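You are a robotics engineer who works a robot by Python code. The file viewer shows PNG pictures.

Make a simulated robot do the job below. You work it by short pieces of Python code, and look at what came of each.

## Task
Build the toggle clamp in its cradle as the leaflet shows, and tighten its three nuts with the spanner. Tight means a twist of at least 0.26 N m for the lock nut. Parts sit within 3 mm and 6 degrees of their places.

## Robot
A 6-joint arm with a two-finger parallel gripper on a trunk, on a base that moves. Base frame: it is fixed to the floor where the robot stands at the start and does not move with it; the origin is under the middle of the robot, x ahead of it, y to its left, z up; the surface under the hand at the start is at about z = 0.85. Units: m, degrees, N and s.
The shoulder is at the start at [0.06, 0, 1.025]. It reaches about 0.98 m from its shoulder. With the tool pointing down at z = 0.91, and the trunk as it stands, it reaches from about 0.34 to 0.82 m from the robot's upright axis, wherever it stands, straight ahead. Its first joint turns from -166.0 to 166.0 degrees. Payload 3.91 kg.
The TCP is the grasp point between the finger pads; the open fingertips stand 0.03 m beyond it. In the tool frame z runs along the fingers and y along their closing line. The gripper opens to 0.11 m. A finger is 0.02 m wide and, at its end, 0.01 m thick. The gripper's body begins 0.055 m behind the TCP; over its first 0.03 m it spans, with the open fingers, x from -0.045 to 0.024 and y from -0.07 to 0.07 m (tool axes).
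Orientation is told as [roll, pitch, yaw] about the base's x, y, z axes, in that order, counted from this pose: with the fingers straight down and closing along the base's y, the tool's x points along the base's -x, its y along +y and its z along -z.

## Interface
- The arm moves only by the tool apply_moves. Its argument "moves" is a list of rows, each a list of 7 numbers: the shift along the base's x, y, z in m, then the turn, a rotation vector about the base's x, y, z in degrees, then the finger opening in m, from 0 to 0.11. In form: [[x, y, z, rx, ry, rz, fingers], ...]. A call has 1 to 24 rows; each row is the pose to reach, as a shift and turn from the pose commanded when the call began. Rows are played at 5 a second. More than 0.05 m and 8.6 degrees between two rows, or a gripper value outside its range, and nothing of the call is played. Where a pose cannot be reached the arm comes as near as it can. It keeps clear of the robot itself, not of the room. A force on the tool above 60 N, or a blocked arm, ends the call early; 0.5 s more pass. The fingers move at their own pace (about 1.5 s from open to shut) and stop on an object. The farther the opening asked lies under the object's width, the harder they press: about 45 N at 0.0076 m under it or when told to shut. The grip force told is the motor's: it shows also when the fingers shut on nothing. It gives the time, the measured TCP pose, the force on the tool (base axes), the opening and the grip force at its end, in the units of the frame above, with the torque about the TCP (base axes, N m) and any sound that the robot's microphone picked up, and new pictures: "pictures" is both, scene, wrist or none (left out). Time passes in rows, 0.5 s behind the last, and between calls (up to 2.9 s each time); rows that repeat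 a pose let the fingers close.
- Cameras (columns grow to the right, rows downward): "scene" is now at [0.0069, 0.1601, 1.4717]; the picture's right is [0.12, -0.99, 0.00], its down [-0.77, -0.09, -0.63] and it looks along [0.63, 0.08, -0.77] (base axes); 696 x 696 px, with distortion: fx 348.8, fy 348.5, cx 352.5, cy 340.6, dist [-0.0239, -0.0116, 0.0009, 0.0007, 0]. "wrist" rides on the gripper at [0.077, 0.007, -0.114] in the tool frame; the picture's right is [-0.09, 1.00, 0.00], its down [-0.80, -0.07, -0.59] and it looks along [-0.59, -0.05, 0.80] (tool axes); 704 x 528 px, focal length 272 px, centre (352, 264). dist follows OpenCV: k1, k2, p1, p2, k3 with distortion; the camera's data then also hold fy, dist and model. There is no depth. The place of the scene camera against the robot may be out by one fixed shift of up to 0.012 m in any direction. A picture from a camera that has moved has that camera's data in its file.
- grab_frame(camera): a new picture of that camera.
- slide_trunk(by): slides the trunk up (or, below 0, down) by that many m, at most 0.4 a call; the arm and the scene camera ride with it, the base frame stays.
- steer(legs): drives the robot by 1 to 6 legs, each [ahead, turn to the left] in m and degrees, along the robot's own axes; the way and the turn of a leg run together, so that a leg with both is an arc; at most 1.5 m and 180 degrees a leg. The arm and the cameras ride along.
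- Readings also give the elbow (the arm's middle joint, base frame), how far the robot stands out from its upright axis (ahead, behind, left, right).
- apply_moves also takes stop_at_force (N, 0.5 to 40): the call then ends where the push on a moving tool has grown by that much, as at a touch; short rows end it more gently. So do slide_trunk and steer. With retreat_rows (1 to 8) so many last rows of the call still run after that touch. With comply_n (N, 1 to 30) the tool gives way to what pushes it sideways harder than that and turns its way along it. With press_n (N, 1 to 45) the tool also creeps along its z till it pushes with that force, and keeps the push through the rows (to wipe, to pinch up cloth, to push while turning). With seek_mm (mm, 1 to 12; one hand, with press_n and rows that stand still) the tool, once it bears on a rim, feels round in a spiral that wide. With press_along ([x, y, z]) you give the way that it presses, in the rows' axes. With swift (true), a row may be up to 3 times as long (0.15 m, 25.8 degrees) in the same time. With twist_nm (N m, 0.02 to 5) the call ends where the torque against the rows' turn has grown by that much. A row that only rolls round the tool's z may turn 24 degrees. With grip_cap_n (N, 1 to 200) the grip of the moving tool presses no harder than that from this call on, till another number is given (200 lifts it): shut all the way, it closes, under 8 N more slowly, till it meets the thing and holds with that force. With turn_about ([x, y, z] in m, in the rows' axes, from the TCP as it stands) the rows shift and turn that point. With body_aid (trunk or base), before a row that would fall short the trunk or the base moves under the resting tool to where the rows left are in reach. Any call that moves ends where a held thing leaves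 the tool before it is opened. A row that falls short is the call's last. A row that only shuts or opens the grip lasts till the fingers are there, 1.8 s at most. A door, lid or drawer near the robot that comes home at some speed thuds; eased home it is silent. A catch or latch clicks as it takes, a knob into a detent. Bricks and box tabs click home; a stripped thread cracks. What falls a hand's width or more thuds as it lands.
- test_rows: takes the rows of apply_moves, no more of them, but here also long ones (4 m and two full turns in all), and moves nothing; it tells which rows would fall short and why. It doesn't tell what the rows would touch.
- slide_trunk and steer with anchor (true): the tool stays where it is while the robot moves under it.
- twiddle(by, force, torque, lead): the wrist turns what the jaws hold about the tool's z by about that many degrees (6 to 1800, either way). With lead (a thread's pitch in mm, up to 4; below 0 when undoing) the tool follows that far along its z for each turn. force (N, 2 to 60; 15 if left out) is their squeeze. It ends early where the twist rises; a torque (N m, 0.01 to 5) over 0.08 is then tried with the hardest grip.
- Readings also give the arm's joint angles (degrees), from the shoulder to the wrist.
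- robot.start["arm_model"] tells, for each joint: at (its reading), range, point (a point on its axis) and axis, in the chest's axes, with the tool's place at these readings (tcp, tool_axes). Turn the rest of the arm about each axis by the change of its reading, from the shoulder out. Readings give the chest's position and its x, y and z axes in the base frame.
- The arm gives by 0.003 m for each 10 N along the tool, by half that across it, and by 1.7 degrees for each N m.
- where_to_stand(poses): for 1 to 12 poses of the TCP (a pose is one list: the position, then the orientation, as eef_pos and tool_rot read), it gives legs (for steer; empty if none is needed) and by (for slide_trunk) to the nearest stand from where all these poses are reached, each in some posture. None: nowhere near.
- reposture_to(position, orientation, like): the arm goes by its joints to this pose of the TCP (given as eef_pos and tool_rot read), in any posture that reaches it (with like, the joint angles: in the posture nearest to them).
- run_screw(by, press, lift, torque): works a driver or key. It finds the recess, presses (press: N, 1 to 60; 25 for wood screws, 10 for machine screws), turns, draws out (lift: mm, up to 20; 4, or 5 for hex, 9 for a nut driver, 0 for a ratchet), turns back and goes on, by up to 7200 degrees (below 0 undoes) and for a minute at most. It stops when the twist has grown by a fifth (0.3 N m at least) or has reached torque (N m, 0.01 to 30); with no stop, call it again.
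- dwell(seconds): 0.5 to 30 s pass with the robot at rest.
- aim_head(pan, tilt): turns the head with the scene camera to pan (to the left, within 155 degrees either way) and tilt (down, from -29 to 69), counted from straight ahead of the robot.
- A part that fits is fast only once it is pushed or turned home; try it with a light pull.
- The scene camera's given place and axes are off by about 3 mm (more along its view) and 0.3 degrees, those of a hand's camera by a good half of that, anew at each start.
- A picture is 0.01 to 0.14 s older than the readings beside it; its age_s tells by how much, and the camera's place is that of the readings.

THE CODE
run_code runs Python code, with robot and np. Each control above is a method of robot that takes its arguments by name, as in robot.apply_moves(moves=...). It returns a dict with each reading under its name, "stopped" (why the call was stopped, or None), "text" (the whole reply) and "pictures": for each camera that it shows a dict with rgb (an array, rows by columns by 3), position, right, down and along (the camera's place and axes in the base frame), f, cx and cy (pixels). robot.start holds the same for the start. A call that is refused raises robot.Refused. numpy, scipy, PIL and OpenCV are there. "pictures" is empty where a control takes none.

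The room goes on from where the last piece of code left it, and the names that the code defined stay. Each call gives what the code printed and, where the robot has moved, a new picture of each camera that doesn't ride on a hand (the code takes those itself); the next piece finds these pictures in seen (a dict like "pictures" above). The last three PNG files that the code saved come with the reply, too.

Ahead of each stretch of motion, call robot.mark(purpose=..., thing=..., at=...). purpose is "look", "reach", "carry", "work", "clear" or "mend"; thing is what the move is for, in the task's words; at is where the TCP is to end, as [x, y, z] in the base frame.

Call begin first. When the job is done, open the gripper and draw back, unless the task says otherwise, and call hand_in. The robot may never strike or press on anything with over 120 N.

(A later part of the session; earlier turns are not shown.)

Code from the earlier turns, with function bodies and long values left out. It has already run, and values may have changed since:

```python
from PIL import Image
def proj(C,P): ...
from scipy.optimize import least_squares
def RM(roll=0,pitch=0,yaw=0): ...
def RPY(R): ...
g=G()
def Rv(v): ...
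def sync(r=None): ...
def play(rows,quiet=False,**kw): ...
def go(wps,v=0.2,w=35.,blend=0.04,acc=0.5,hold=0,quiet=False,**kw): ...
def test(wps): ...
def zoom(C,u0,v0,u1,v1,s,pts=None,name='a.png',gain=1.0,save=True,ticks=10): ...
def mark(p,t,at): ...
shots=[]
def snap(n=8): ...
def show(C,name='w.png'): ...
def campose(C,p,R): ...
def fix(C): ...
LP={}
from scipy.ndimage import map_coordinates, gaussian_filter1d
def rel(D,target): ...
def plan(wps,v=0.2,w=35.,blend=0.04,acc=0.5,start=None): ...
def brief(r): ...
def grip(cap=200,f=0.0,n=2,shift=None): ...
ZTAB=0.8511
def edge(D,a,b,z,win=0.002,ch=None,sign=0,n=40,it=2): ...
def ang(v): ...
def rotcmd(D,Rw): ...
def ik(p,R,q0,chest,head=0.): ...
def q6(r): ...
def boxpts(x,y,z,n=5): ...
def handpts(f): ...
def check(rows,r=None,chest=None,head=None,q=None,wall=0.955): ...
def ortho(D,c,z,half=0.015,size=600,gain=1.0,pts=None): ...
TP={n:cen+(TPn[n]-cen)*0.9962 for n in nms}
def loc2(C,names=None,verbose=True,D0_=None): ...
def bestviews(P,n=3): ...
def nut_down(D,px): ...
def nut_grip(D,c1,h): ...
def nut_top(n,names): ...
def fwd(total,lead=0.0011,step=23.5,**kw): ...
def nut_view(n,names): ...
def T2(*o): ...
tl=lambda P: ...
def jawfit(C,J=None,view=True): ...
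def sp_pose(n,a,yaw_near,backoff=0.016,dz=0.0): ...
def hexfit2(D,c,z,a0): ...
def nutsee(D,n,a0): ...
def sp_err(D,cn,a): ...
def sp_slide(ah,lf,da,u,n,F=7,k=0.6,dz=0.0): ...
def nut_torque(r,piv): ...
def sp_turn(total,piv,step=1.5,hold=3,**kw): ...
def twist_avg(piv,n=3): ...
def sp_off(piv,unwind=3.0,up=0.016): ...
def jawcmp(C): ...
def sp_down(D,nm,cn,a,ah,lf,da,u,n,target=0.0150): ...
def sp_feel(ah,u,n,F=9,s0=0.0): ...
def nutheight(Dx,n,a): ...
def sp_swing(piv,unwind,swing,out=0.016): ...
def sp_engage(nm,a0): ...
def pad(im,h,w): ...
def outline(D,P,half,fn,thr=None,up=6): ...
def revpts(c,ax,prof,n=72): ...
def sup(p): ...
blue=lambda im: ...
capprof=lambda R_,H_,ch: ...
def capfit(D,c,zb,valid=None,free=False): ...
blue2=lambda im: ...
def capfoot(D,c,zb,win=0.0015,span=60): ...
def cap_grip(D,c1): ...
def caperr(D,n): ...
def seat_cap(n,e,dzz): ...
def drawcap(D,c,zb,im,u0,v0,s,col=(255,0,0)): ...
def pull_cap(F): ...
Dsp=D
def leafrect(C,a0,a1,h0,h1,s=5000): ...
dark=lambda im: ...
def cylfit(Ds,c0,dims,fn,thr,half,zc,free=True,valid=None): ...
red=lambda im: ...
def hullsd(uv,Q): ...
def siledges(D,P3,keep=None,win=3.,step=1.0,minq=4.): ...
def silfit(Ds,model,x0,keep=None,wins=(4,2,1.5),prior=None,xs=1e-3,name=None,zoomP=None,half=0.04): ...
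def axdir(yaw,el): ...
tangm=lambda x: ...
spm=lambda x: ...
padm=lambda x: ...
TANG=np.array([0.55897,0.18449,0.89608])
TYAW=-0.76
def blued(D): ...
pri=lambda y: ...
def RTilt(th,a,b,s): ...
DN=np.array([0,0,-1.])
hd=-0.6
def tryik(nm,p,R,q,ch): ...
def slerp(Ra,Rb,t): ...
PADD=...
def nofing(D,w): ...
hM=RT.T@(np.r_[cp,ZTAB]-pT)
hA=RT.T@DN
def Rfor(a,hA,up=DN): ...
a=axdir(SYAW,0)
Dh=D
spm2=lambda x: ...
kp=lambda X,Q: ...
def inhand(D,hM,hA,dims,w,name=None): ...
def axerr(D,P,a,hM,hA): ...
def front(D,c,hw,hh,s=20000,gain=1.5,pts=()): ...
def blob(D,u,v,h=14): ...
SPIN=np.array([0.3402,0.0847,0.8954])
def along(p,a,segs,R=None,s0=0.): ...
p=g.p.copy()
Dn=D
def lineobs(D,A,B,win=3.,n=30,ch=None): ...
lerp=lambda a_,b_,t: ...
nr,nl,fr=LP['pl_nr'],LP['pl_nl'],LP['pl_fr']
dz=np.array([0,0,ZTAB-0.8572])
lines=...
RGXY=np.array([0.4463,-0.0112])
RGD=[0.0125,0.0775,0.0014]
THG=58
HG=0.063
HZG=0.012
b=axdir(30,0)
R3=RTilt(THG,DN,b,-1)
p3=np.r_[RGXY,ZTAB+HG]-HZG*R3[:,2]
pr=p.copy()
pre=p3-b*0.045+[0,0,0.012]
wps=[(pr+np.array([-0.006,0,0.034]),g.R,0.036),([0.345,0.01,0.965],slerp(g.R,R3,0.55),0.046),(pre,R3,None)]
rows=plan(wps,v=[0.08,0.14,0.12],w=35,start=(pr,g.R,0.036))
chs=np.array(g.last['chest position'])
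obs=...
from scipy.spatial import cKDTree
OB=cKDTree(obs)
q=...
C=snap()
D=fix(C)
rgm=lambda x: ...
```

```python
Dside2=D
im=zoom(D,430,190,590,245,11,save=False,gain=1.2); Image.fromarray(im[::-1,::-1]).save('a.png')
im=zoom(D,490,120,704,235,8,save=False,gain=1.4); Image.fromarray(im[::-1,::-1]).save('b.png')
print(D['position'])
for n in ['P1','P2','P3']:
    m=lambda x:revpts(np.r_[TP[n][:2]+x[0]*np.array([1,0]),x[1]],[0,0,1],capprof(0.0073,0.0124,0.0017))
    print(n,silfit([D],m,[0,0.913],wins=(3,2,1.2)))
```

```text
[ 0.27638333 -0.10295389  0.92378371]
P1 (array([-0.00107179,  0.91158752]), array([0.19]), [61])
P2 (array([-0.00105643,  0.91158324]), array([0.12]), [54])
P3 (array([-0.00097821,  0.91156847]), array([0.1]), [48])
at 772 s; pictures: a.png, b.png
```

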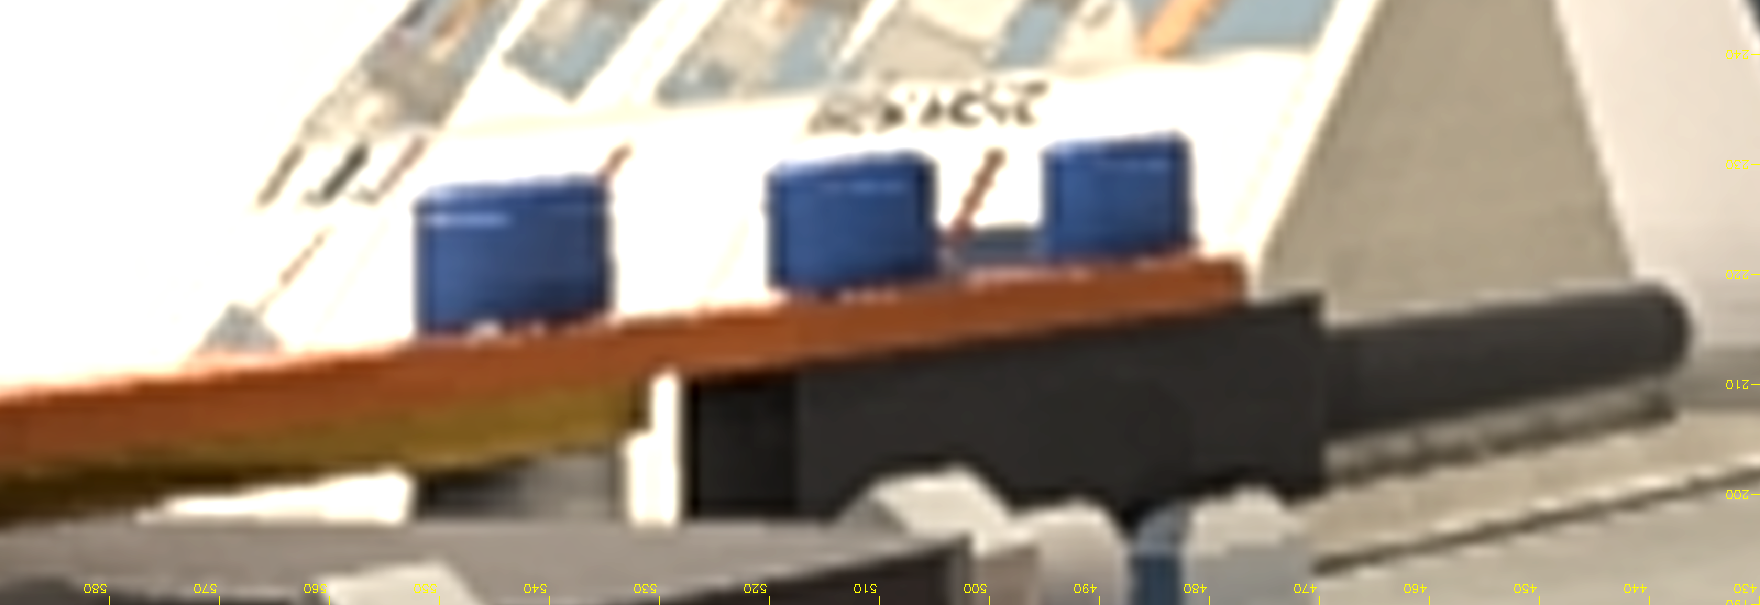

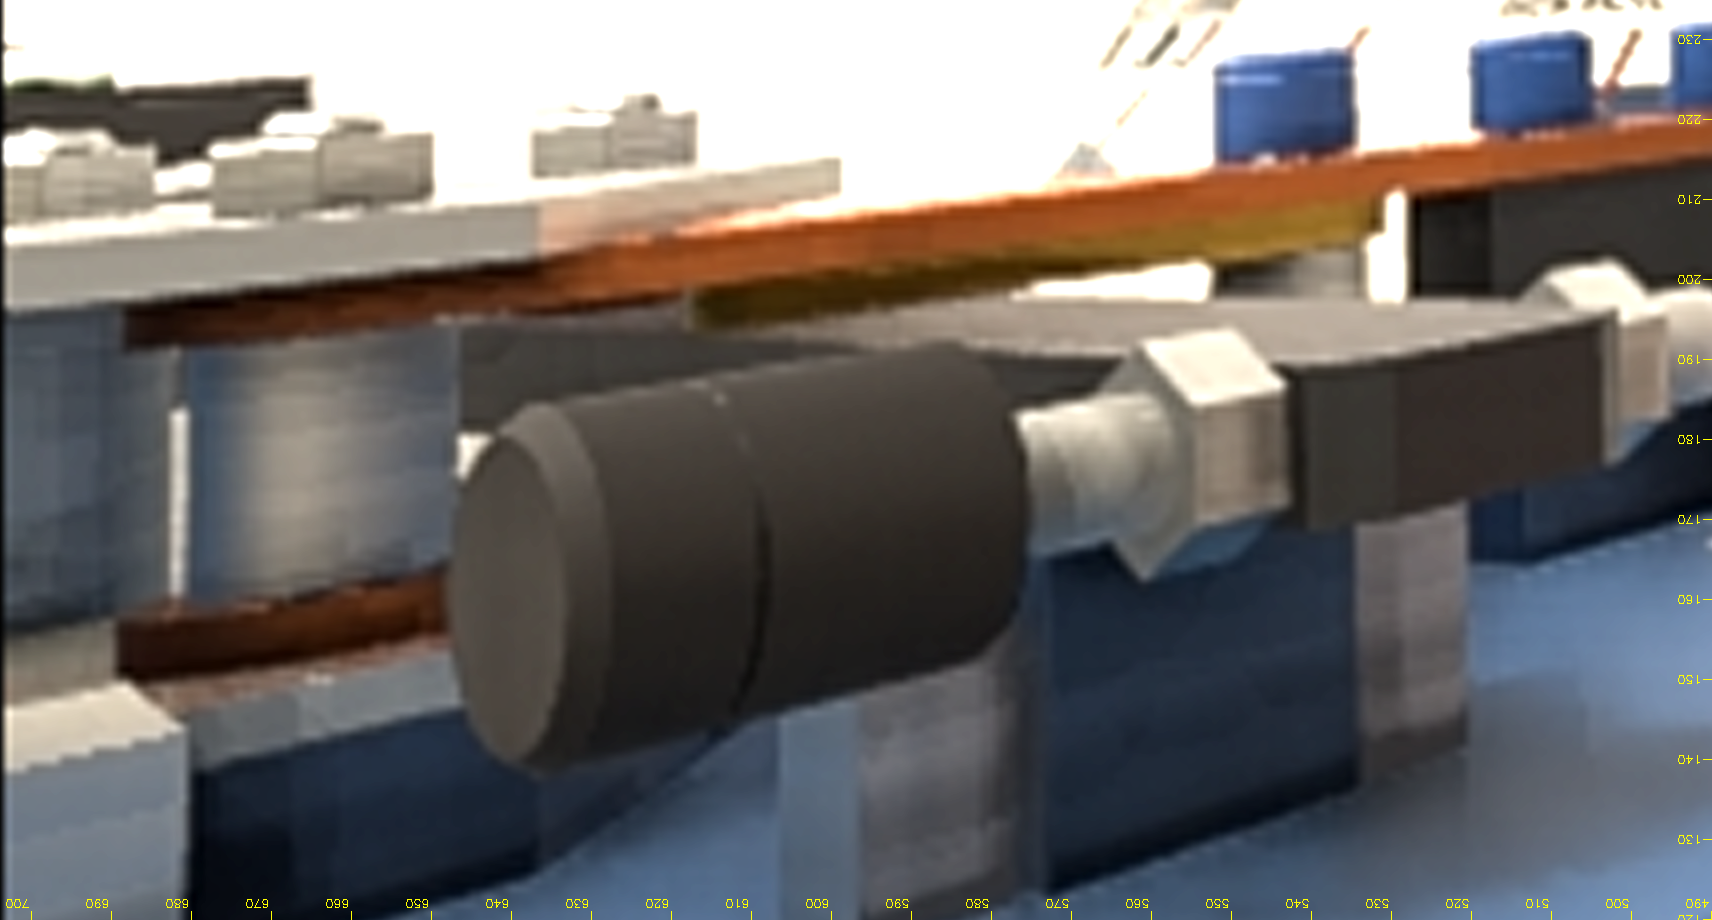

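```python
at=-axdir(TYAW,0)
def capP(n): return revpts(np.r_[TP[n][:2],0.9122],[0,0,1],capprof(0.0073,0.0124,0.0017))
tangP=revpts(TANG,at,[(0.00666-0.0015,0),(0.00666,0.003),(0.00666,0.056)])
def bundle(D,xy0,dims,usepad=True,verbose=True,keepg=None,fixdims=False):
    p0,R0_=D['tcp']; x=np.r_[np.zeros(6),xy0,dims[0],dims[1],0.3522]
    cam=lambda x:campose(D,p0+x[:3],Rv(x[3:6]*1000)@R0_)
    objs=lambda x:{**{n:capP(n) for n in ['P1','P2','P3']},'tang':tangP,'grip':revpts(np.r_[x[6:8],ZTAB],[0,0,1],capprof(x[8],x[9],0.0005)),**({'pad':revpts(np.array([x[10],0.0843,0.8955]),-a,capprof(*PADD))} if usepad else {})}
    keeps={'tang':lambda X,Q:(X[:,0]>0.515)&((X[:,2]>0.896)|(X[:,0]>0.554)),'grip':keepg}
    for n in ['P1','P2','P3']: keeps[n]=lambda X,Q:X[:,2]>0.9135
    L={'rb':(lerp(nr,fr,0.45)+dz,lerp(nr,fr,0.93)+dz,(-1,0,1))}
    for w in (3.5,2,1.3):
        c=cam(x); E={k:siledges(c,P,keeps.get(k),w) for k,P in objs(x).items()}; E={k:e for k,e in E.items() if len(e)>8}; LO={k:lineobs(c,v[0],v[1],win=w,ch=v[2]) for k,v in L.items()}
        def f(y):
            c=cam(y); O=objs(y)
            r=[np.tanh(hullsd(proj(c,O[k]),e)/0.8)*0.8/0.25*np.sqrt((12 if k=='grip' else 4)/len(e)) for k,e in E.items()]+[((proj(c,o[2])-o[0])@o[1])/0.5*np.sqrt(2/len(o[0])) for o in LO.values()]
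            return np.r_[np.concatenate(r),y[:3]/0.0015,y[3:6]*1000/0.1,(y[10]-0.3522)/0.001,(y[8]-dims[0])/(1e-5 if fixdims else 0.0005),(y[9]-dims[1])/(5e-5 if fixdims else 0.002)]
        s=least_squares(f,x,x_scale=1e-3); x=s.x
    sd=np.sqrt(np.diag(np.linalg.inv(s.jac.T@s.jac))); c=cam(x)
    if verbose:
        print('cam shift',(x[:3]*1000).round(2),(x[3:6]*1000).round(2),'grip',(x[6:10]*1000).round(2),'sd',(sd[6:10]*1000).round(2),'pad mouth x %.4f'%x[10])
        print({k:(len(e),round(float(np.median(np.abs(hullsd(proj(c,objs(x)[k]),e)))),2)) for k,e in E.items()})
    return c,x
Db,xb=bundle(Dside2,[0.4430,-0.013],[0.0125,0.0763])
```

```text
cam shift [1.19 0.62 0.51] [ 0.03 -0.09 -0.05] grip [445.11 -11.95  12.65  76.92] sd [0.67 0.44 0.08 0.27] pad mouth x 0.3525
{'P1': (40, 0.11), 'P2': (35, 0.11), 'P3': (33, 0.18), 'tang': (41, 0.67), 'grip': (308, 0.1), 'pad': (209, 0.2)}
at 772 s; pictures: none, as the robot has not moved
```

```python
gx=np.array([0.4455,-0.0117]); p3=np.r_[gx,ZTAB+HG]-HZG*R3[:,2]
Rg=rotcmd(Db,R3); tg=rel(Db,p3)
r=go([(tg,Rg,None)],v=0.05,acc=0.35)
C=snap(); D=fix(C); Db2,xb2=bundle(D,gx,[0.01265,0.0769],usepad=False); pT,RT=Db2['tcp']
print('grasp point in tool',RT.T@(np.r_[xb2[6:8],ZTAB+HG]-pT)*1000,RPY(RT)); show(C)
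```

```text
t 774.1 pos [0.4367, -0.0165, 0.9202] rot [-0.5, -57.9, 30.7] F [-0.4, 0.4, 0.5] T [-0.02, -0.01, -0.01] gap 0.0457 gf 0.0 stop 
cam shift [ 0.68  0.6  -0.62] [ 0.05 -0.12  0.  ] grip [445.55 -11.89  12.7   76.76] sd [0.64 0.4  0.08 0.34] pad mouth x 0.3522
{'P1': (48, 0.16), 'P2': (41, 0.39), 'P3': (37, 0.2), 'tang': (48, 0.59), 'grip': (400, 0.1)}
grasp point in tool [ 0.31544793 -1.30231276 10.9390991 ] [ -0.52240204 -58.04731577  30.60817782]
at 774 s; pictures: scene, w.png
```

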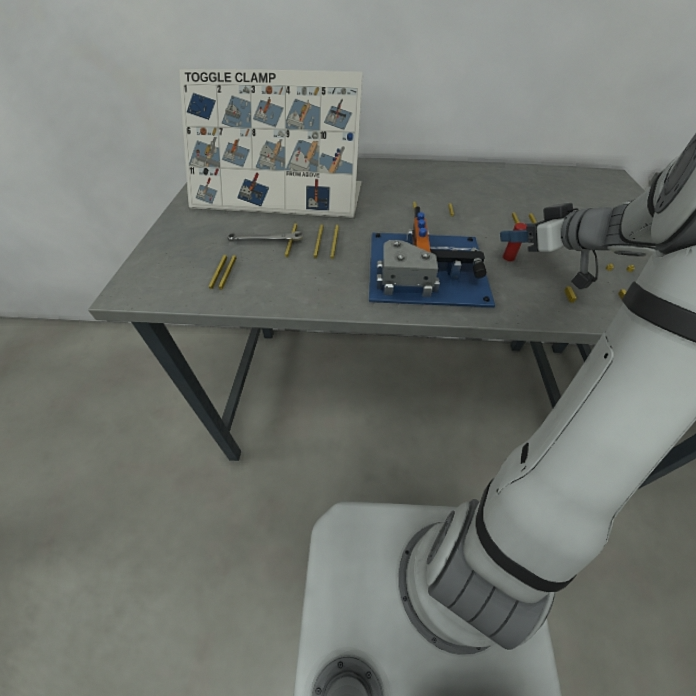

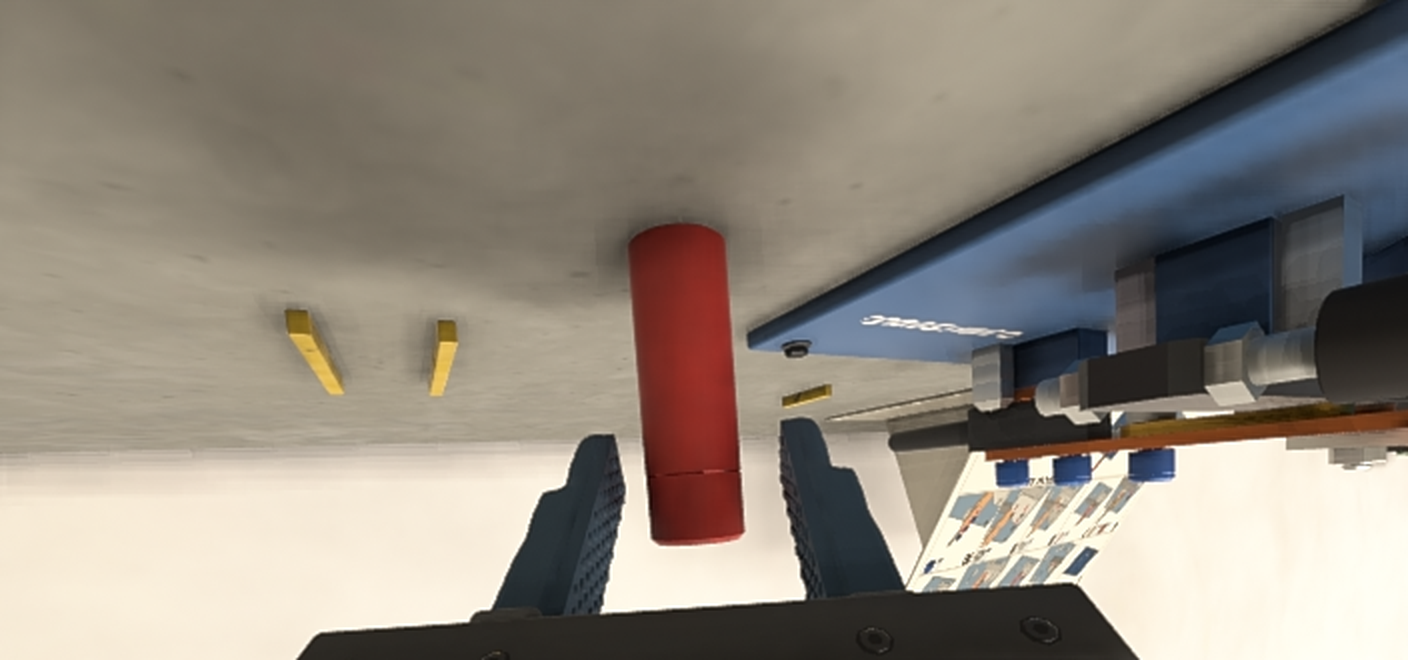

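```python
r=grip(200,0.0,2,RT[:,1]*-0.0009)
C=snap(); D=fix(C); pT,RT=D['tcp']
kg=lambda X,Q:(X[:,2]<ZTAB+0.045)|((X[:,2]>ZTAB+0.075)&(np.abs((X-pT)@RT[:,1])<0.009))
Db3,xb3=bundle(D,gx,[0.0127,0.0768],usepad=False,keepg=kg); pT,RT=Db3['tcp']
hM=RT.T@(np.r_[xb3[6:8],ZTAB]-pT); hA=RT.T@DN; print('mouth in tool',hM*1000,'axis',hA)
RGD=[xb3[8],xb3[9],0.0005]
def inhand2(D,hM,hA,name=None,free=(1,1,1,1,1)):
    pT,RT=D['tcp']; e1=np.cross(hA,[0,1,0]); e2=np.array([0,1.,0])
    def pose(x):
        A_=hA+(e1*x[3]+e2*x[4])*17.45; A_/=np.linalg.norm(A_); return hM+x[0]*e1+x[1]*e2+x[2]*hA,A_
    m=lambda x:revpts(pT+RT@pose(x)[0],-RT@pose(x)[1],capprof(*RGD))
    sA=lambda X:((pT+RT@hM)-X)@(RT@hA)
    k=lambda X,Q:(sA(X)<0.045)|((sA(X)>0.075)&(np.abs((X-pT)@RT[:,1])<0.009))
    o=silfit([D],m,np.zeros(5),keep=k,wins=(2.5,1.5),name=name,half=0.05); print('in hand (radial,y,axial mm; pitch,yaw deg)',(o[0]*1000).round(2),o[1:]); return pose(o[0])
inhand2(Db3,hM,hA,'a.png'); Dgr=Db3
```

```text
t 775.5 pos [0.4366, -0.016, 0.9209] rot [0.1, -58.0, 30.2] F [1.6, 0.6, 0.3] T [0.01, -0.02, 0.02] gap 0.0251 gf 45.7 stop 
cam shift [ 1.2   0.59 -0.61] [ 0.06 -0.1  -0.01] grip [446.54 -10.93  12.75  77.21] sd [0.67 0.39 0.08 0.36] pad mouth x 0.3522
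{'P1': (48, 0.11), 'P2': (42, 0.1), 'P3': (37, 0.19), 'tang': (49, 0.66), 'grip': (266, 0.1)}
mouth in tool [53.71944238 -0.05953932 44.37863552] axis [ 8.49619740e-01 -2.13099206e-04  5.27395726e-01]
in hand (radial,y,axial mm; pitch,yaw deg) [ 0.44 -0.12 -0.13  1.69 -0.35] (array([0.1]), [268])
at 776 s; pictures: scene, a.png
```

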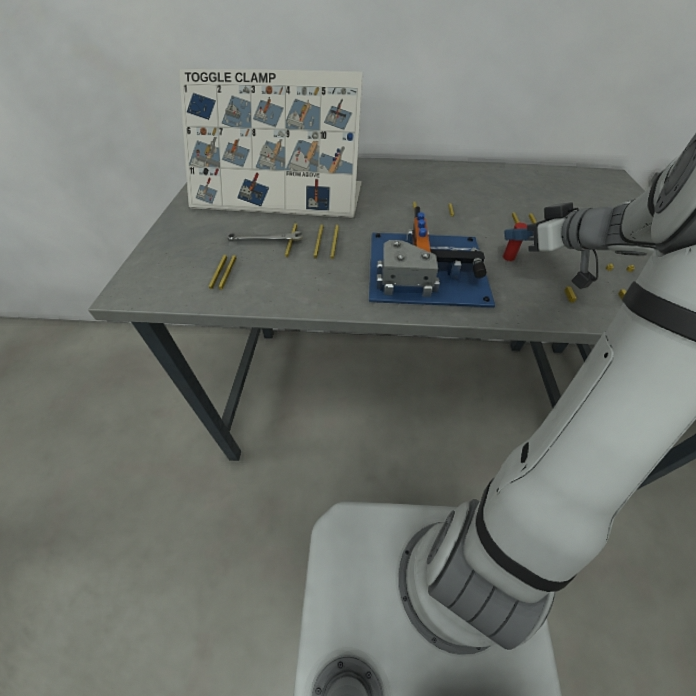

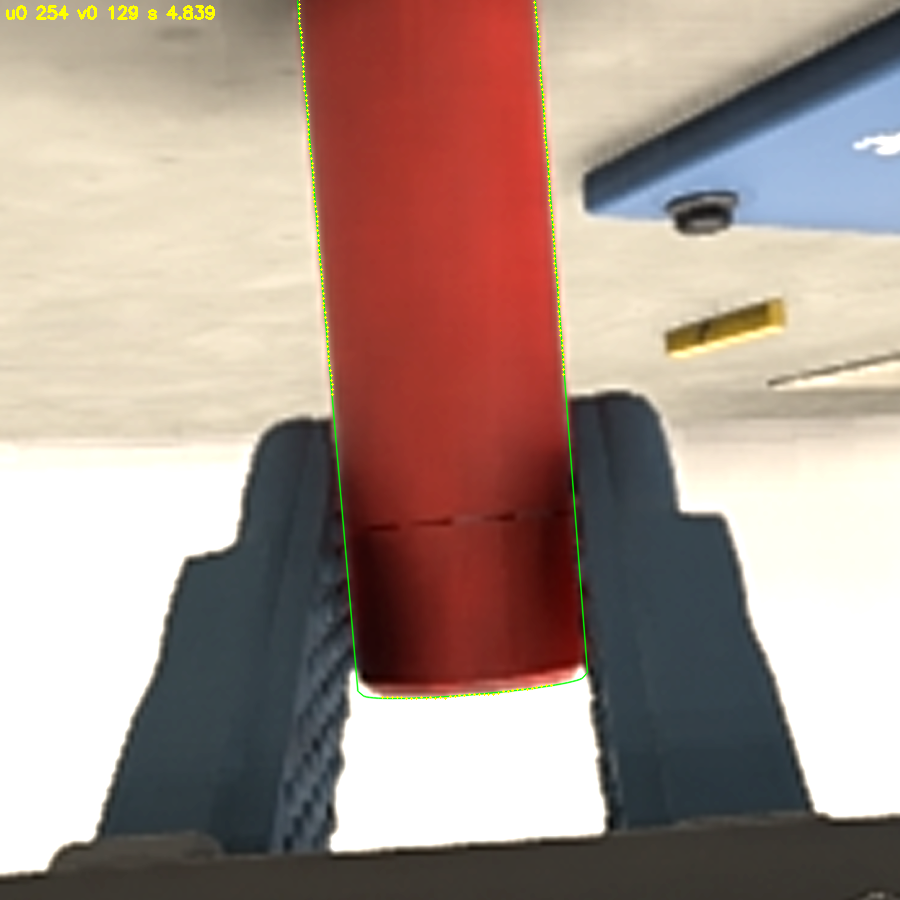

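```python
R4=Rfor(at,hA); print(RPY(R4))
mark('carry','red grip',TANG-at*0.007-R4@hM)
r=robot.slide_trunk(by=0.14); g.last=r; sync(r); brief(r)
assert not r['stopped'] and r['finger_gap']>0.02
r=robot.steer(legs=[[0.20,0]]); g.last=r; sync(r); brief(r); print(r['chest position'],r['joint angles'])
hd=ang(r['chest axes'][0]); ph=TANG-at*0.008-R4@hM; print(ph,hd)
wps=[(ph+[0.018,-0.01,0.05],R4,None),(ph+[0.008,0,0.008],None,None),(ph,None,None)]
rows=plan(wps,v=[0.2,0.08,0.04],w=42)
q=q6(g.last); chs=np.array(g.last['chest position'])
for i,(pp,RR,ff) in enumerate(rows):
    q,e=ik(pp,RR,q,chs,hd)
    if i%2==0 or i==len(rows)-1: print(i,q.round(0),'mouth',(pp+RR@hM).round(3))
check(rows); rt=test(wps)
```

```text
[ 4.96961669e-17  3.18296636e+01 -7.72209685e-01]
t 777.8 pos [0.4379, -0.0168, 1.0596] rot [0.1, -58.0, 30.1] F [-0.3, 0.1, -0.3] T [0.01, 0.02, 0.01] gap 0.0251 gf 44.6 stop 
t 779.7 pos [0.6374, -0.0172, 1.0594] rot [-0.1, -58.1, 30.3] F [0.1, 0.5, -0.5] T [0.01, 0.02, -0.04] gap 0.0251 gf 45.0 stop 
[0.0118, 0.1491, 0.9909] [31.0, 19.0, 0.0, 107.3, 75.9, 50.3, -113.1]
[0.63601003 0.18351287 0.90545356] -0.4640856646800507
0 [  30.   19.  107.   74.   49. -111.] mouth [ 0.644 -0.01   0.988]
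2 [ 25.  18. 105.  57.  43. -89.] mouth [0.632 0.012 0.974]
4 [ 17.  20. 100.  31.  44. -56.] mouth [0.616 0.043 0.961]
6 [ 10.  24.  93.  13.  55. -31.] mouth [0.603 0.075 0.952]
8 [  5.  32.  83.   5.  71. -15.] mouth [0.592 0.109 0.948]
10 [ 0. 41. 71.  2. 88. -4.] mouth [0.586 0.146 0.946]
12 [-2. 49. 62.  2. 99.  2.] mouth [0.583 0.174 0.937]
14 [-3. 50. 65.  2. 96.  3.] mouth [0.576 0.183 0.91 ]
16 [-3. 50. 68.  2. 94.  3.] mouth [0.568 0.184 0.897]
17 [-3. 50. 69.  2. 94.  3.] mouth [0.567 0.184 0.896]
{'-ikerr': (-0.0, 17), 'elbow': (62.295, 12), '-elbow': (-107.252, 0), 'upper': (0.317, 14), 'wall': (0.148, 12), 'fore': (0.085, 16), 'wrist': (0.086, 15), 'fing': (0.122, 17), 'body': (0.067, 17), 'z body': (0.078, 17), 'cam': (0.106, 15), 'z cam': (0.169, 17)} q [-3. 50. 69.  2. 94.  3.]
every row is in reach
at 780 s; pictures: scene
```

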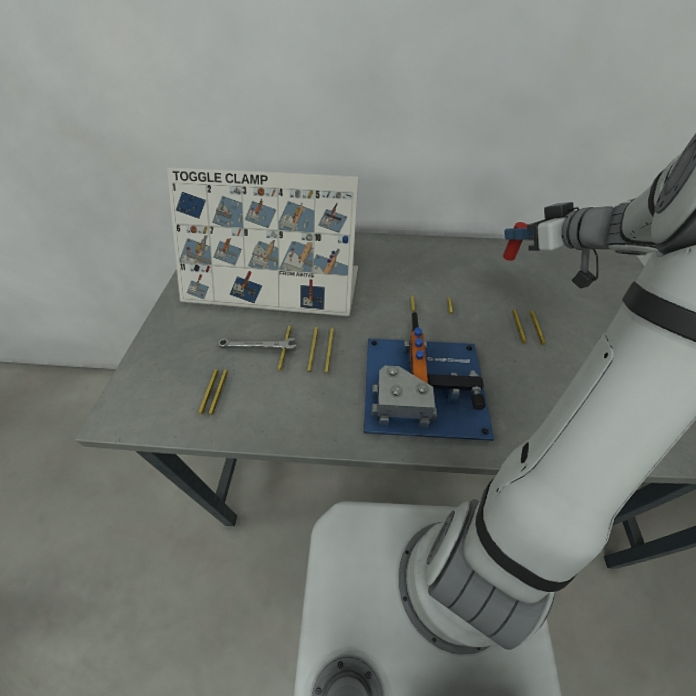

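```python
r=play(rows)
C=snap(); D=fix(C); Dt0=D; axerr(D,TANG,at,hM,hA); inhand2(D,hM,hA)
tm=lambda x:revpts(np.array([x[0],x[1],x[2]]),-axdir(x[3]*1000,0),[(0.00666-0.0015,0),(0.00666,0.003),(0.00666,0.056)])
print(silfit([D],lambda x:tm([x[0],x[1],0.8961,x[2]]),[0.559,0.1845,-0.00076],keep=lambda X,Q:X[:,0]>0.51,name='a.png',half=0.04)); show(C)
```

```text
t 783.6 pos [0.636, 0.1832, 0.9073] rot [0.3, 31.8, -0.5] F [0.0, 0.2, -0.7] T [-0.01, -0.05, 0.03] gap 0.0251 gf 44.7 stop 
gap to tip 8.66 mm, sideways error (y,z) -0.36 -1.67 mm, axis error deg (y,z) [0.13 0.04]
in hand (radial,y,axial mm; pitch,yaw deg) [ 0.4  -0.03  0.02  0.16 -0.19] (array([0.11]), [266])
(array([ 0.55953934,  0.18510443, -0.00142023]), array([0.27]), [231])
at 784 s; pictures: scene, a.png, w.png
```

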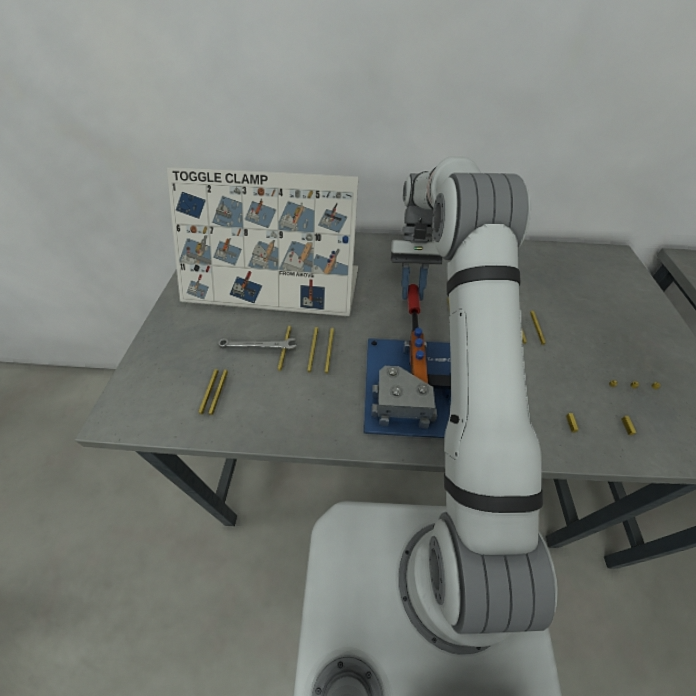

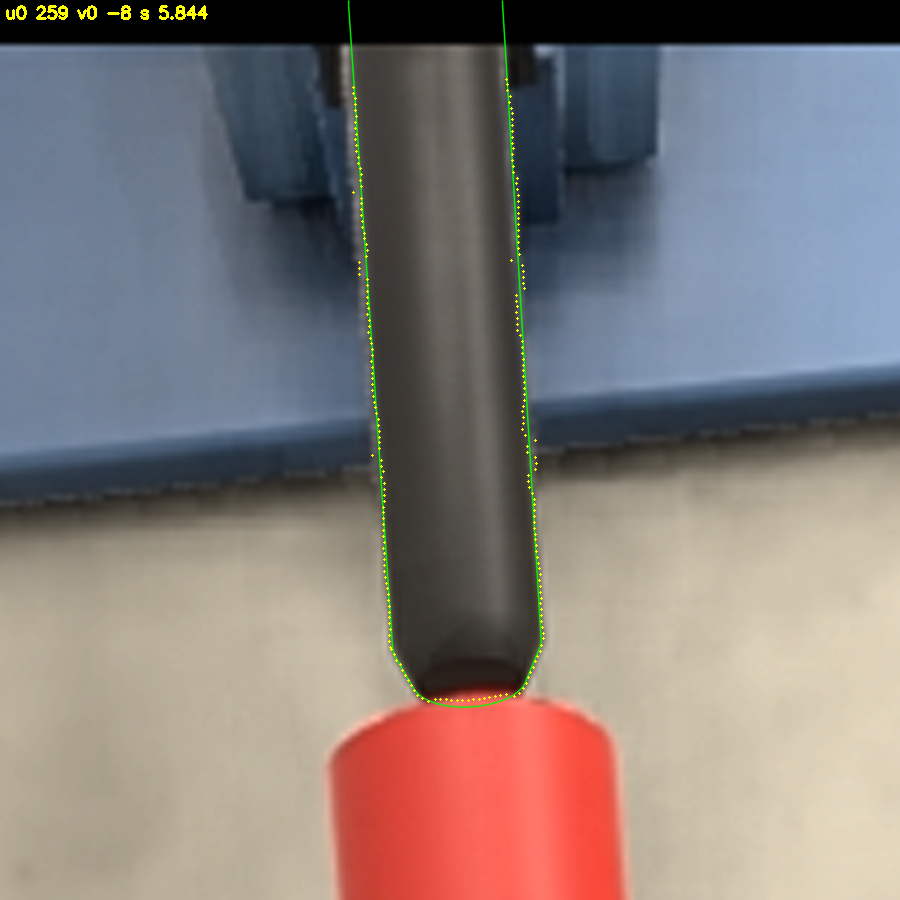

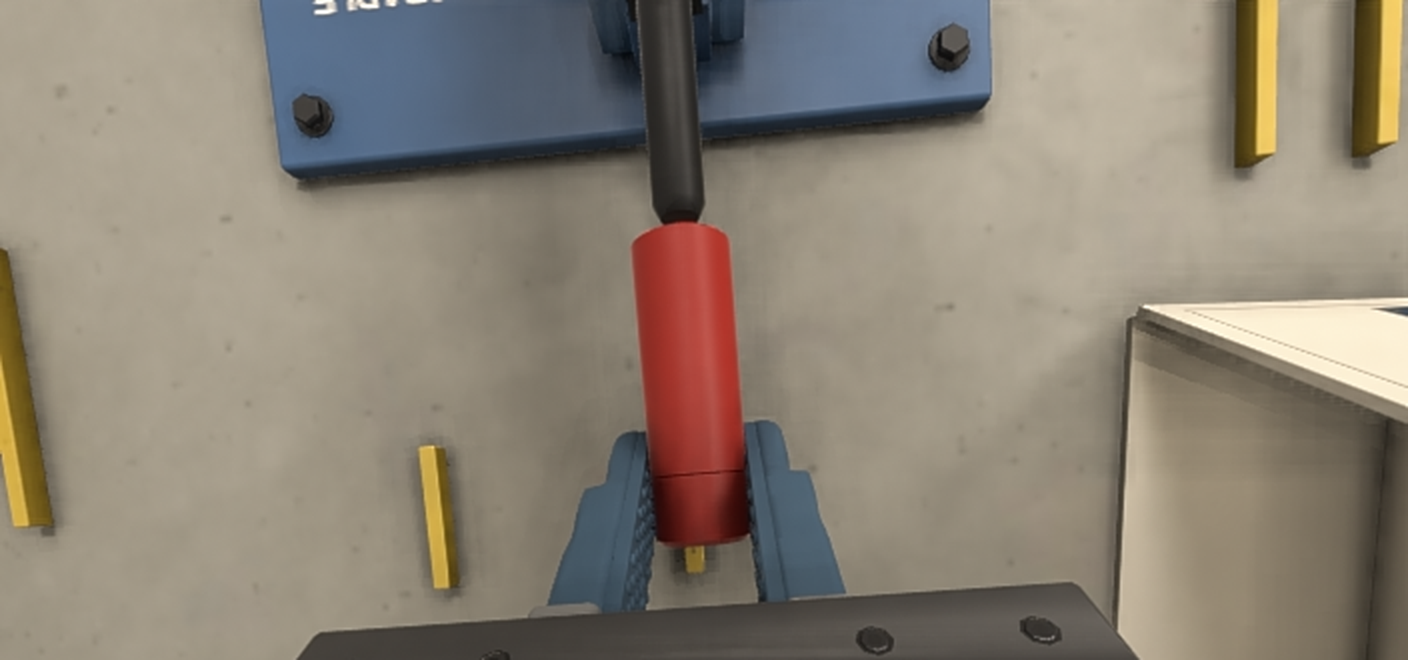

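```python
fl=LP['pl_fl']; ZP=0.8565
def plate_edges(E):
    out={}
    for k,(A,B) in {'r':(lerp(nr,fr,0.83),lerp(nr,fr,0.97)),'l':(lerp(nl,fl,0.83),lerp(nl,fl,0.97))}.items():
        out[k]=edge(E,A,B,ZP,win=0.0025,ch=(-1,0,1))
    return out
refs=[]
for E in [Dsp,loc2(shots[181],['A','P1'],verbose=False)]+[loc2(shots[i],['P1','P2'],verbose=False) for i in (174,175)]:
    o=plate_edges(E); refs.append([np.mean(o['r'],0)[1],np.mean(o['l'],0)[1]]); print(E['position'].round(3),np.round(refs[-1],5),round(refs[-1][1]-refs[-1][0],5))
o=plate_edges(Dt0); now=[np.mean(o['r'],0)[1],np.mean(o['l'],0)[1]]; print('now',Dt0['position'].round(3),np.round(now,5),now[1]-now[0],ang(o['r'][1]-o['r'][0]),ang(o['l'][1]-o['l'][0]))
fe=edge(Dt0,lerp(fr,fl,0.05),lerp(fr,fl,0.45),ZTAB,win=0.0025,ch=(-1,0,1)); fe2=edge(Dt0,lerp(fr,fl,0.68),lerp(fr,fl,0.95),ZTAB,win=0.0025,ch=(-1,0,1)); print(fe,fe2,ang(fe2[1]-fe[0]),ang(fl[:2]-fr[:2]),lerp(fr,fl,0.05),lerp(fr,fl,0.95))
```

```text
[0.348 0.196 1.07 ] [0.05098 0.28634] 0.23536
[0.379 0.196 1.076] [0.04972 0.28591] 0.23619
[0.404 0.195 1.074] [0.04953 0.28623] 0.2367
[0.406 0.194 1.067] [0.0495  0.28624] 0.23674
now [0.629 0.192 1.045] [0.05088 0.28654] 0.2356582764756326 -1.318349237448215 -0.6023854910182852
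(array([0.51205979, 0.06174203]), array([0.51354393, 0.15574884])) (array([0.51434681, 0.20980368]), array([0.51553933, 0.27325472])) 89.05752604587761 88.935693267761 [0.51150054 0.06175244 0.85715742] [0.51542982 0.27325675 0.85715249]
at 784 s; pictures: none, as the robot has not moved
```

```python
TANG=np.array([0.5595,0.1851,0.8961]); at=-axdir(-1.05,0); R4=Rfor(at,hA)
Rg=rotcmd(Dt0,R4); pT,RT=Dt0['tcp']
want=TANG-at*0.003-R4@hM; d=want-pT; print(d*1000)
d=d*np.array([1,0.7,0.75])
r=go([(g.p+d,Rg,None)],v=0.015,acc=0.2)
C=snap(); D=fix(C); s,lat=axerr(D,TANG,at,hM,hA)
o=plate_edges(D); now=[np.mean(o['r'],0)[1],np.mean(o['l'],0)[1]]; print('plate',np.round(now,5),now[1]-now[0])
print(silfit([D],lambda x:tm([0.5595,x[0],0.8961,x[1]]),[0.1851,-0.001],keep=lambda X,Q:(X[:,0]>0.51)&(X[:,0]<0.552),name='a.png',half=0.04))
```

```text
[-5.13048249 -0.15645283 -1.70438467]
t 784.4 pos [0.6297, 0.1839, 0.9065] rot [-0.5, 31.8, -1.3] F [0.3, 0.1, -0.1] T [0.03, 0.02, 0.0] gap 0.0251 gf 45.8 stop 
gap to tip 2.26 mm, sideways error (y,z) 0.04 -0.29 mm, axis error deg (y,z) [-0.01 -0.01]
plate [0.05019 0.28641] 0.23622744279014019
(array([ 0.18488943, -0.0014763 ]), array([0.26]), [175])
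at 784 s; pictures: scene, a.png
```

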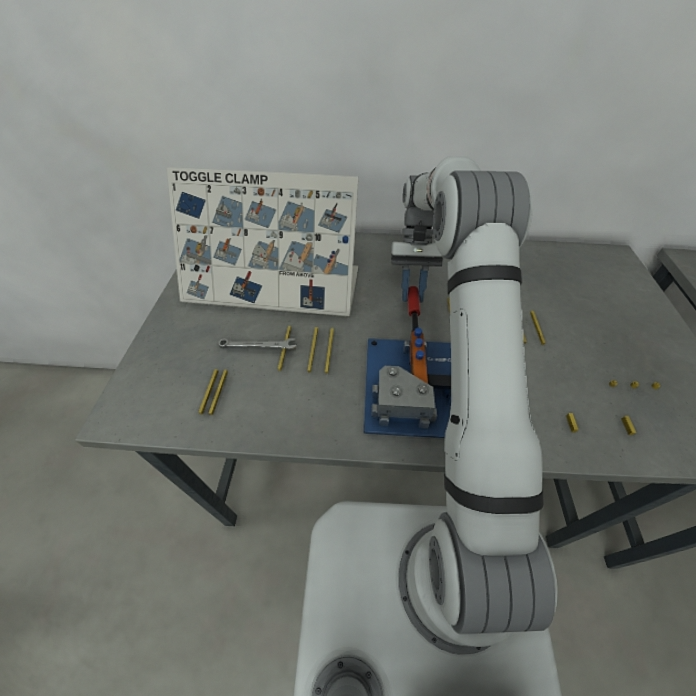

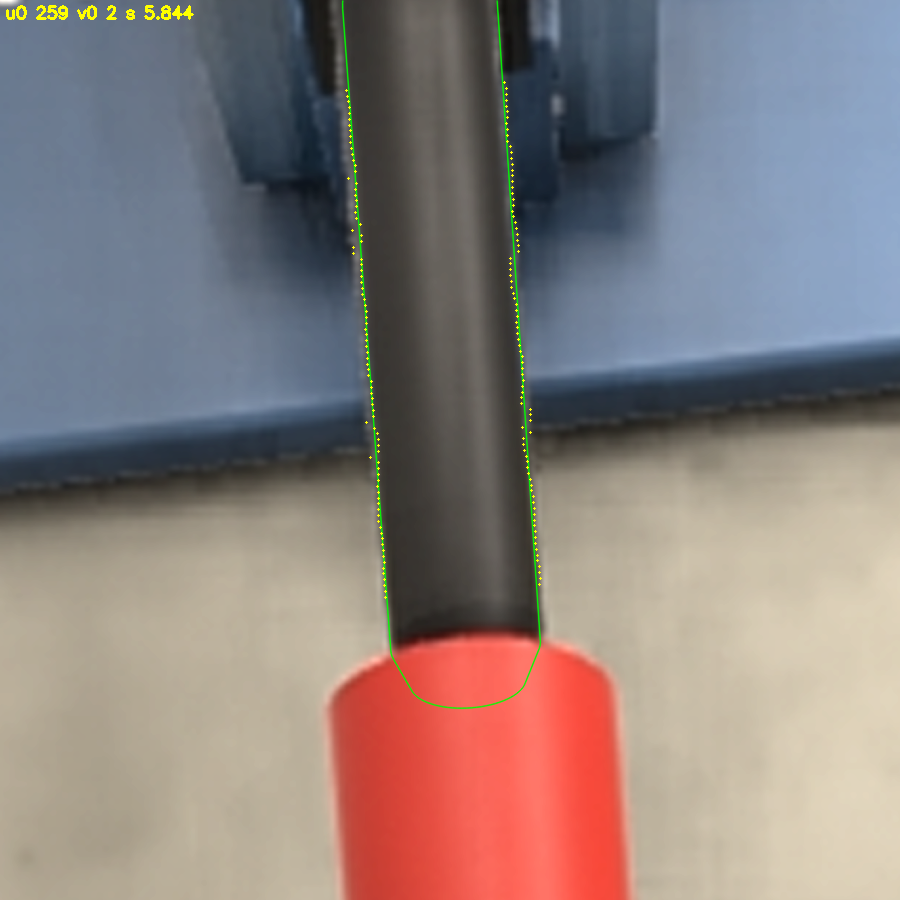

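```python
at=-axdir(-1.15,0); mark('work','red grip',TANG+at*0.057-R4@hM)
p=g.p+[0,-0.0001,-0.0001]
rows=along(p,at,[(0.008,0.01),(0.052,0.022),(0.064,0.01)]); print(len(rows))
r=play(rows,stop_at_force=6)
C=snap(); D=fix(C); s,lat=axerr(D,TANG,at,hM,hA); inhand2(D,hM,hA); show(C)
```

```text
20
t 788.9 pos [0.5714, 0.1848, 0.9079] rot [-0.4, 32.0, -1.2] F [0.7, -0.4, 1.5] T [0.01, 0.04, 0.05] gap 0.0251 gf 45.1 stop stopped in row 20: the force on the tool changed by as much as was ask
    heard: snap
gap to tip -56.30 mm, sideways error (y,z) 0.18 -0.87 mm, axis error deg (y,z) [ 0.15 -0.17]
in hand (radial,y,axial mm; pitch,yaw deg) [-4.2   0.18 -0.11 -8.47  0.25] (array([0.25]), [265])
at 789 s; pictures: scene, w.png
```

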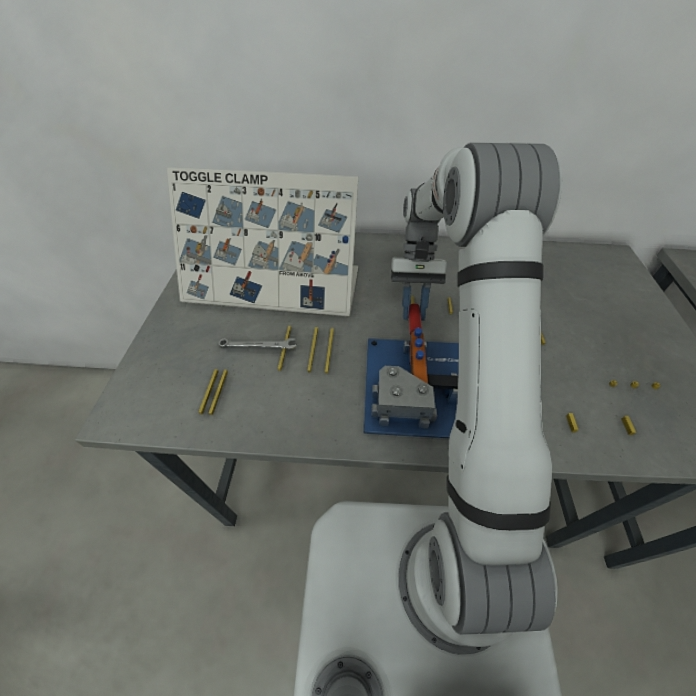

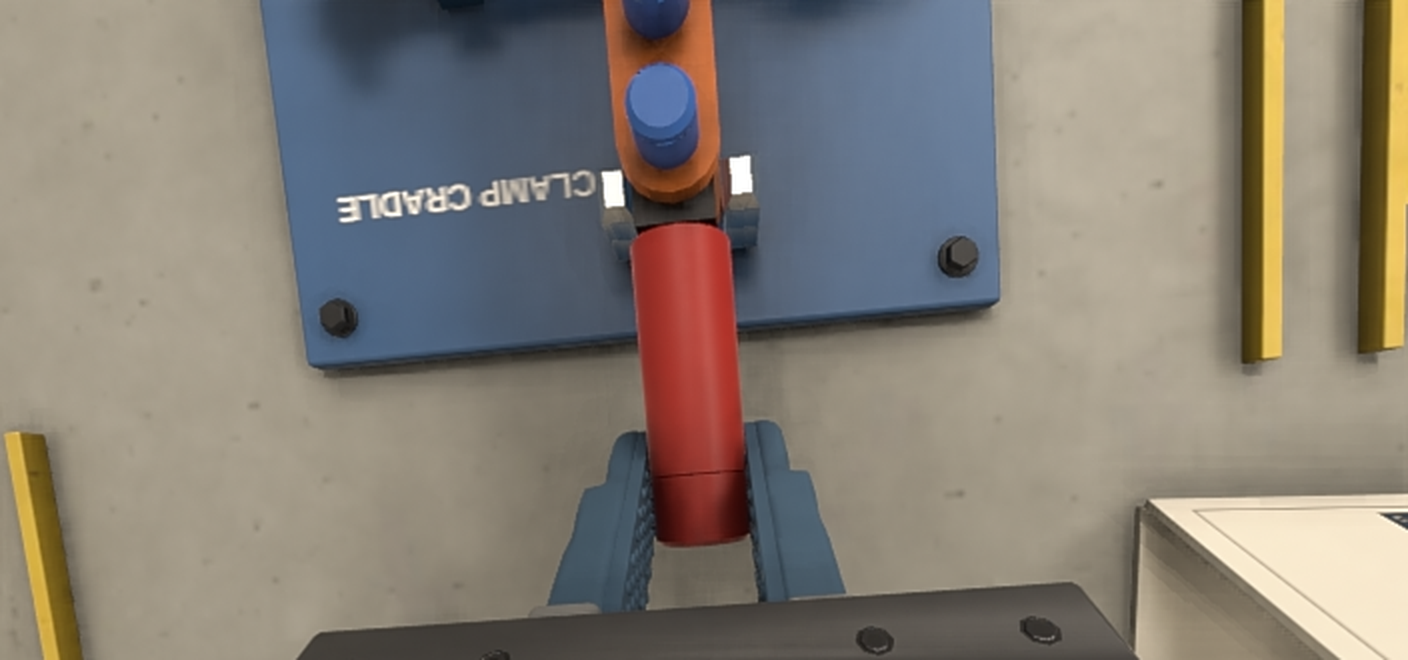

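```python
p=g.p.copy()
rows=along(p,at,[(0.005,0.006)]); rows+=[rows[-1]]*2
r=play(rows,stop_at_force=22)
C=snap(); D=fix(C); s,lat=axerr(D,TANG,at,hM,hA)
Image.fromarray(np.hstack([zoom(E,300,90,390,285,5,save=False) for E in (Dt0,D)])).save('a.png')
if not r['stopped']:
    r=play([(p+at*t,g.R,g.f) for t in [0.0025,0.0,-0.0018,-0.0018,-0.0018]])
    C=snap(); D=fix(C); s,lat=axerr(D,TANG,at,hM,hA)
```

```text
t 790.4 pos [0.5713, 0.1848, 0.9079] rot [-0.4, 31.9, -1.2] F [12.8, -1.3, 2.1] T [0.0, 0.15, 0.04] gap 0.0251 gf 44.7 stop 
    mean force: [13.01, -1.75, 2.14]
gap to tip -56.38 mm, sideways error (y,z) 0.16 -0.81 mm, axis error deg (y,z) [ 0.16 -0.07]
t 791.5 pos [0.5713, 0.1849, 0.9077] rot [-0.4, 31.9, -1.2] F [-5.5, -1.5, 3.6] T [-0.01, 0.07, 0.05] gap 0.0251 gf 45.3 stop 
    mean force: [-5.88, -0.76, 3.81]
gap to tip -56.36 mm, sideways error (y,z) 0.07 -0.71 mm, axis error deg (y,z) [ 0.17 -0.16]
at 792 s; pictures: scene, a.png
```

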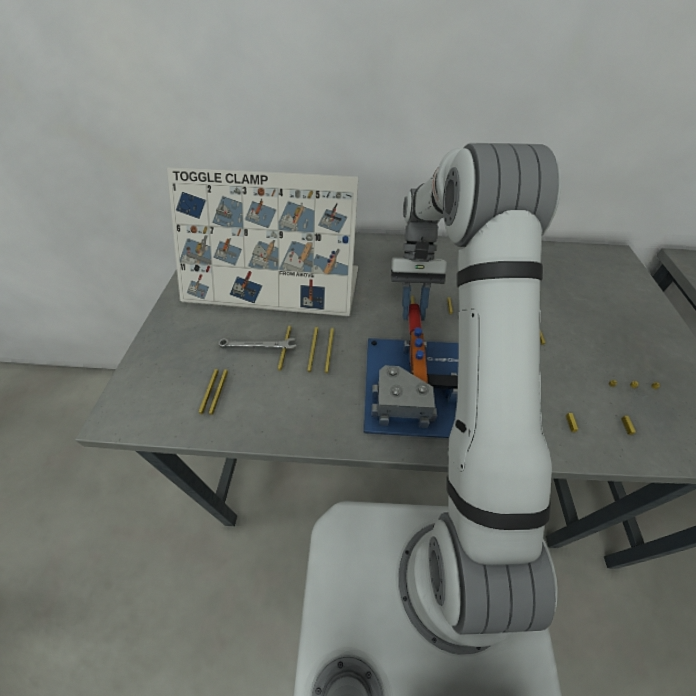

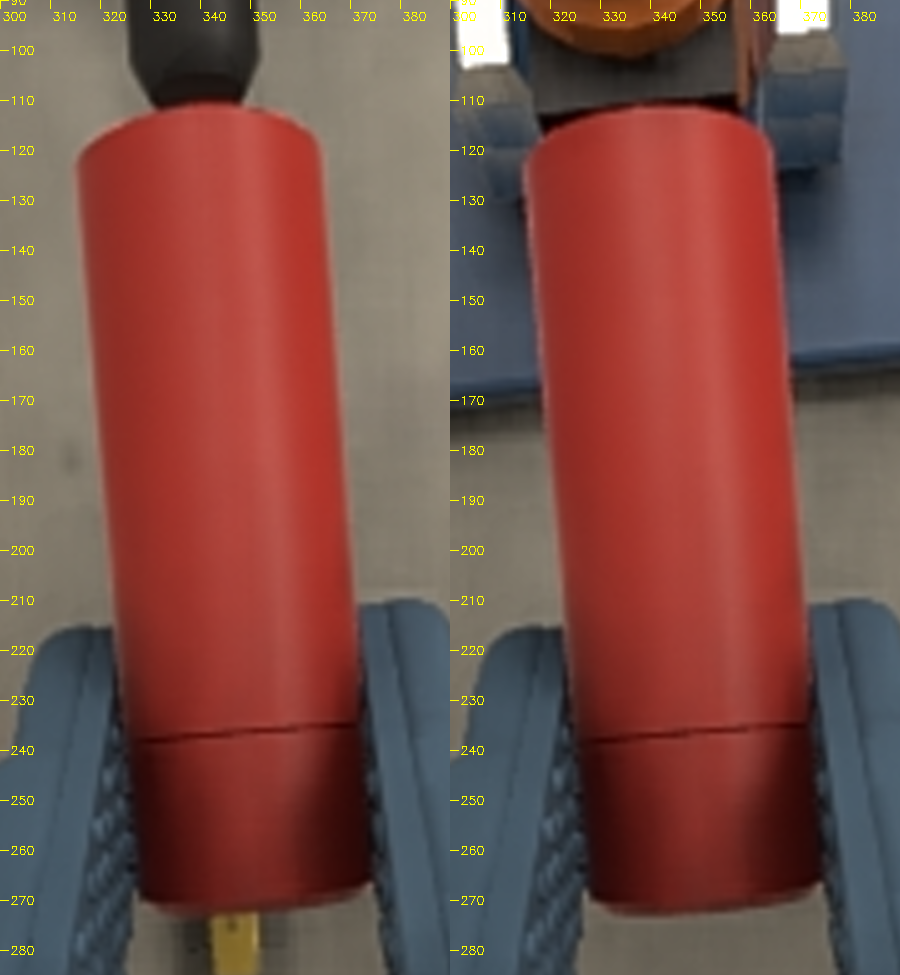

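```python
pe=np.array([0.525,0.185,1.09]); Re=RM(0,27,-1)
wps=[(p+[0,0,0.05],None,0.06),(pe,Re,None)]
rt=test(wps)
if 'every row' in rt['text']:
    mark('clear','red grip',pe)
    play([(p,g.R,0.06)]*2,quiet=True)
    r=go(wps,v=[0.12,0.2])
    C=snap(); D=fix(C); Image.fromarray(C['rgb'][:310,150:560][::-1,::-1]).resize((1230,930),Image.LANCZOS).save('w.png')
    Df_=loc2(C,['A','B','C']); Image.fromarray(ortho(Df_,[0.44,0.175],0.905,0.16,1000)).save('a.png')
```

```text
every row is in reach
t 794.7 pos [0.5254, 0.1848, 1.0849] rot [0.1, 26.9, -1.0] F [0.1, -0.2, 0.9] T [0.02, -0.06, -0.01] gap 0.0601 gf 0.0 stop 
loc2 ['A', 'B', 'C'] res px [0.24 0.03 0.18] shift [-0.17 -0.21  0.86] tcp [0.52536 0.18467 1.08637] [ 2.000e-02  2.701e+01 -9.700e-01]
at 795 s; pictures: scene, w.png, a.png
```

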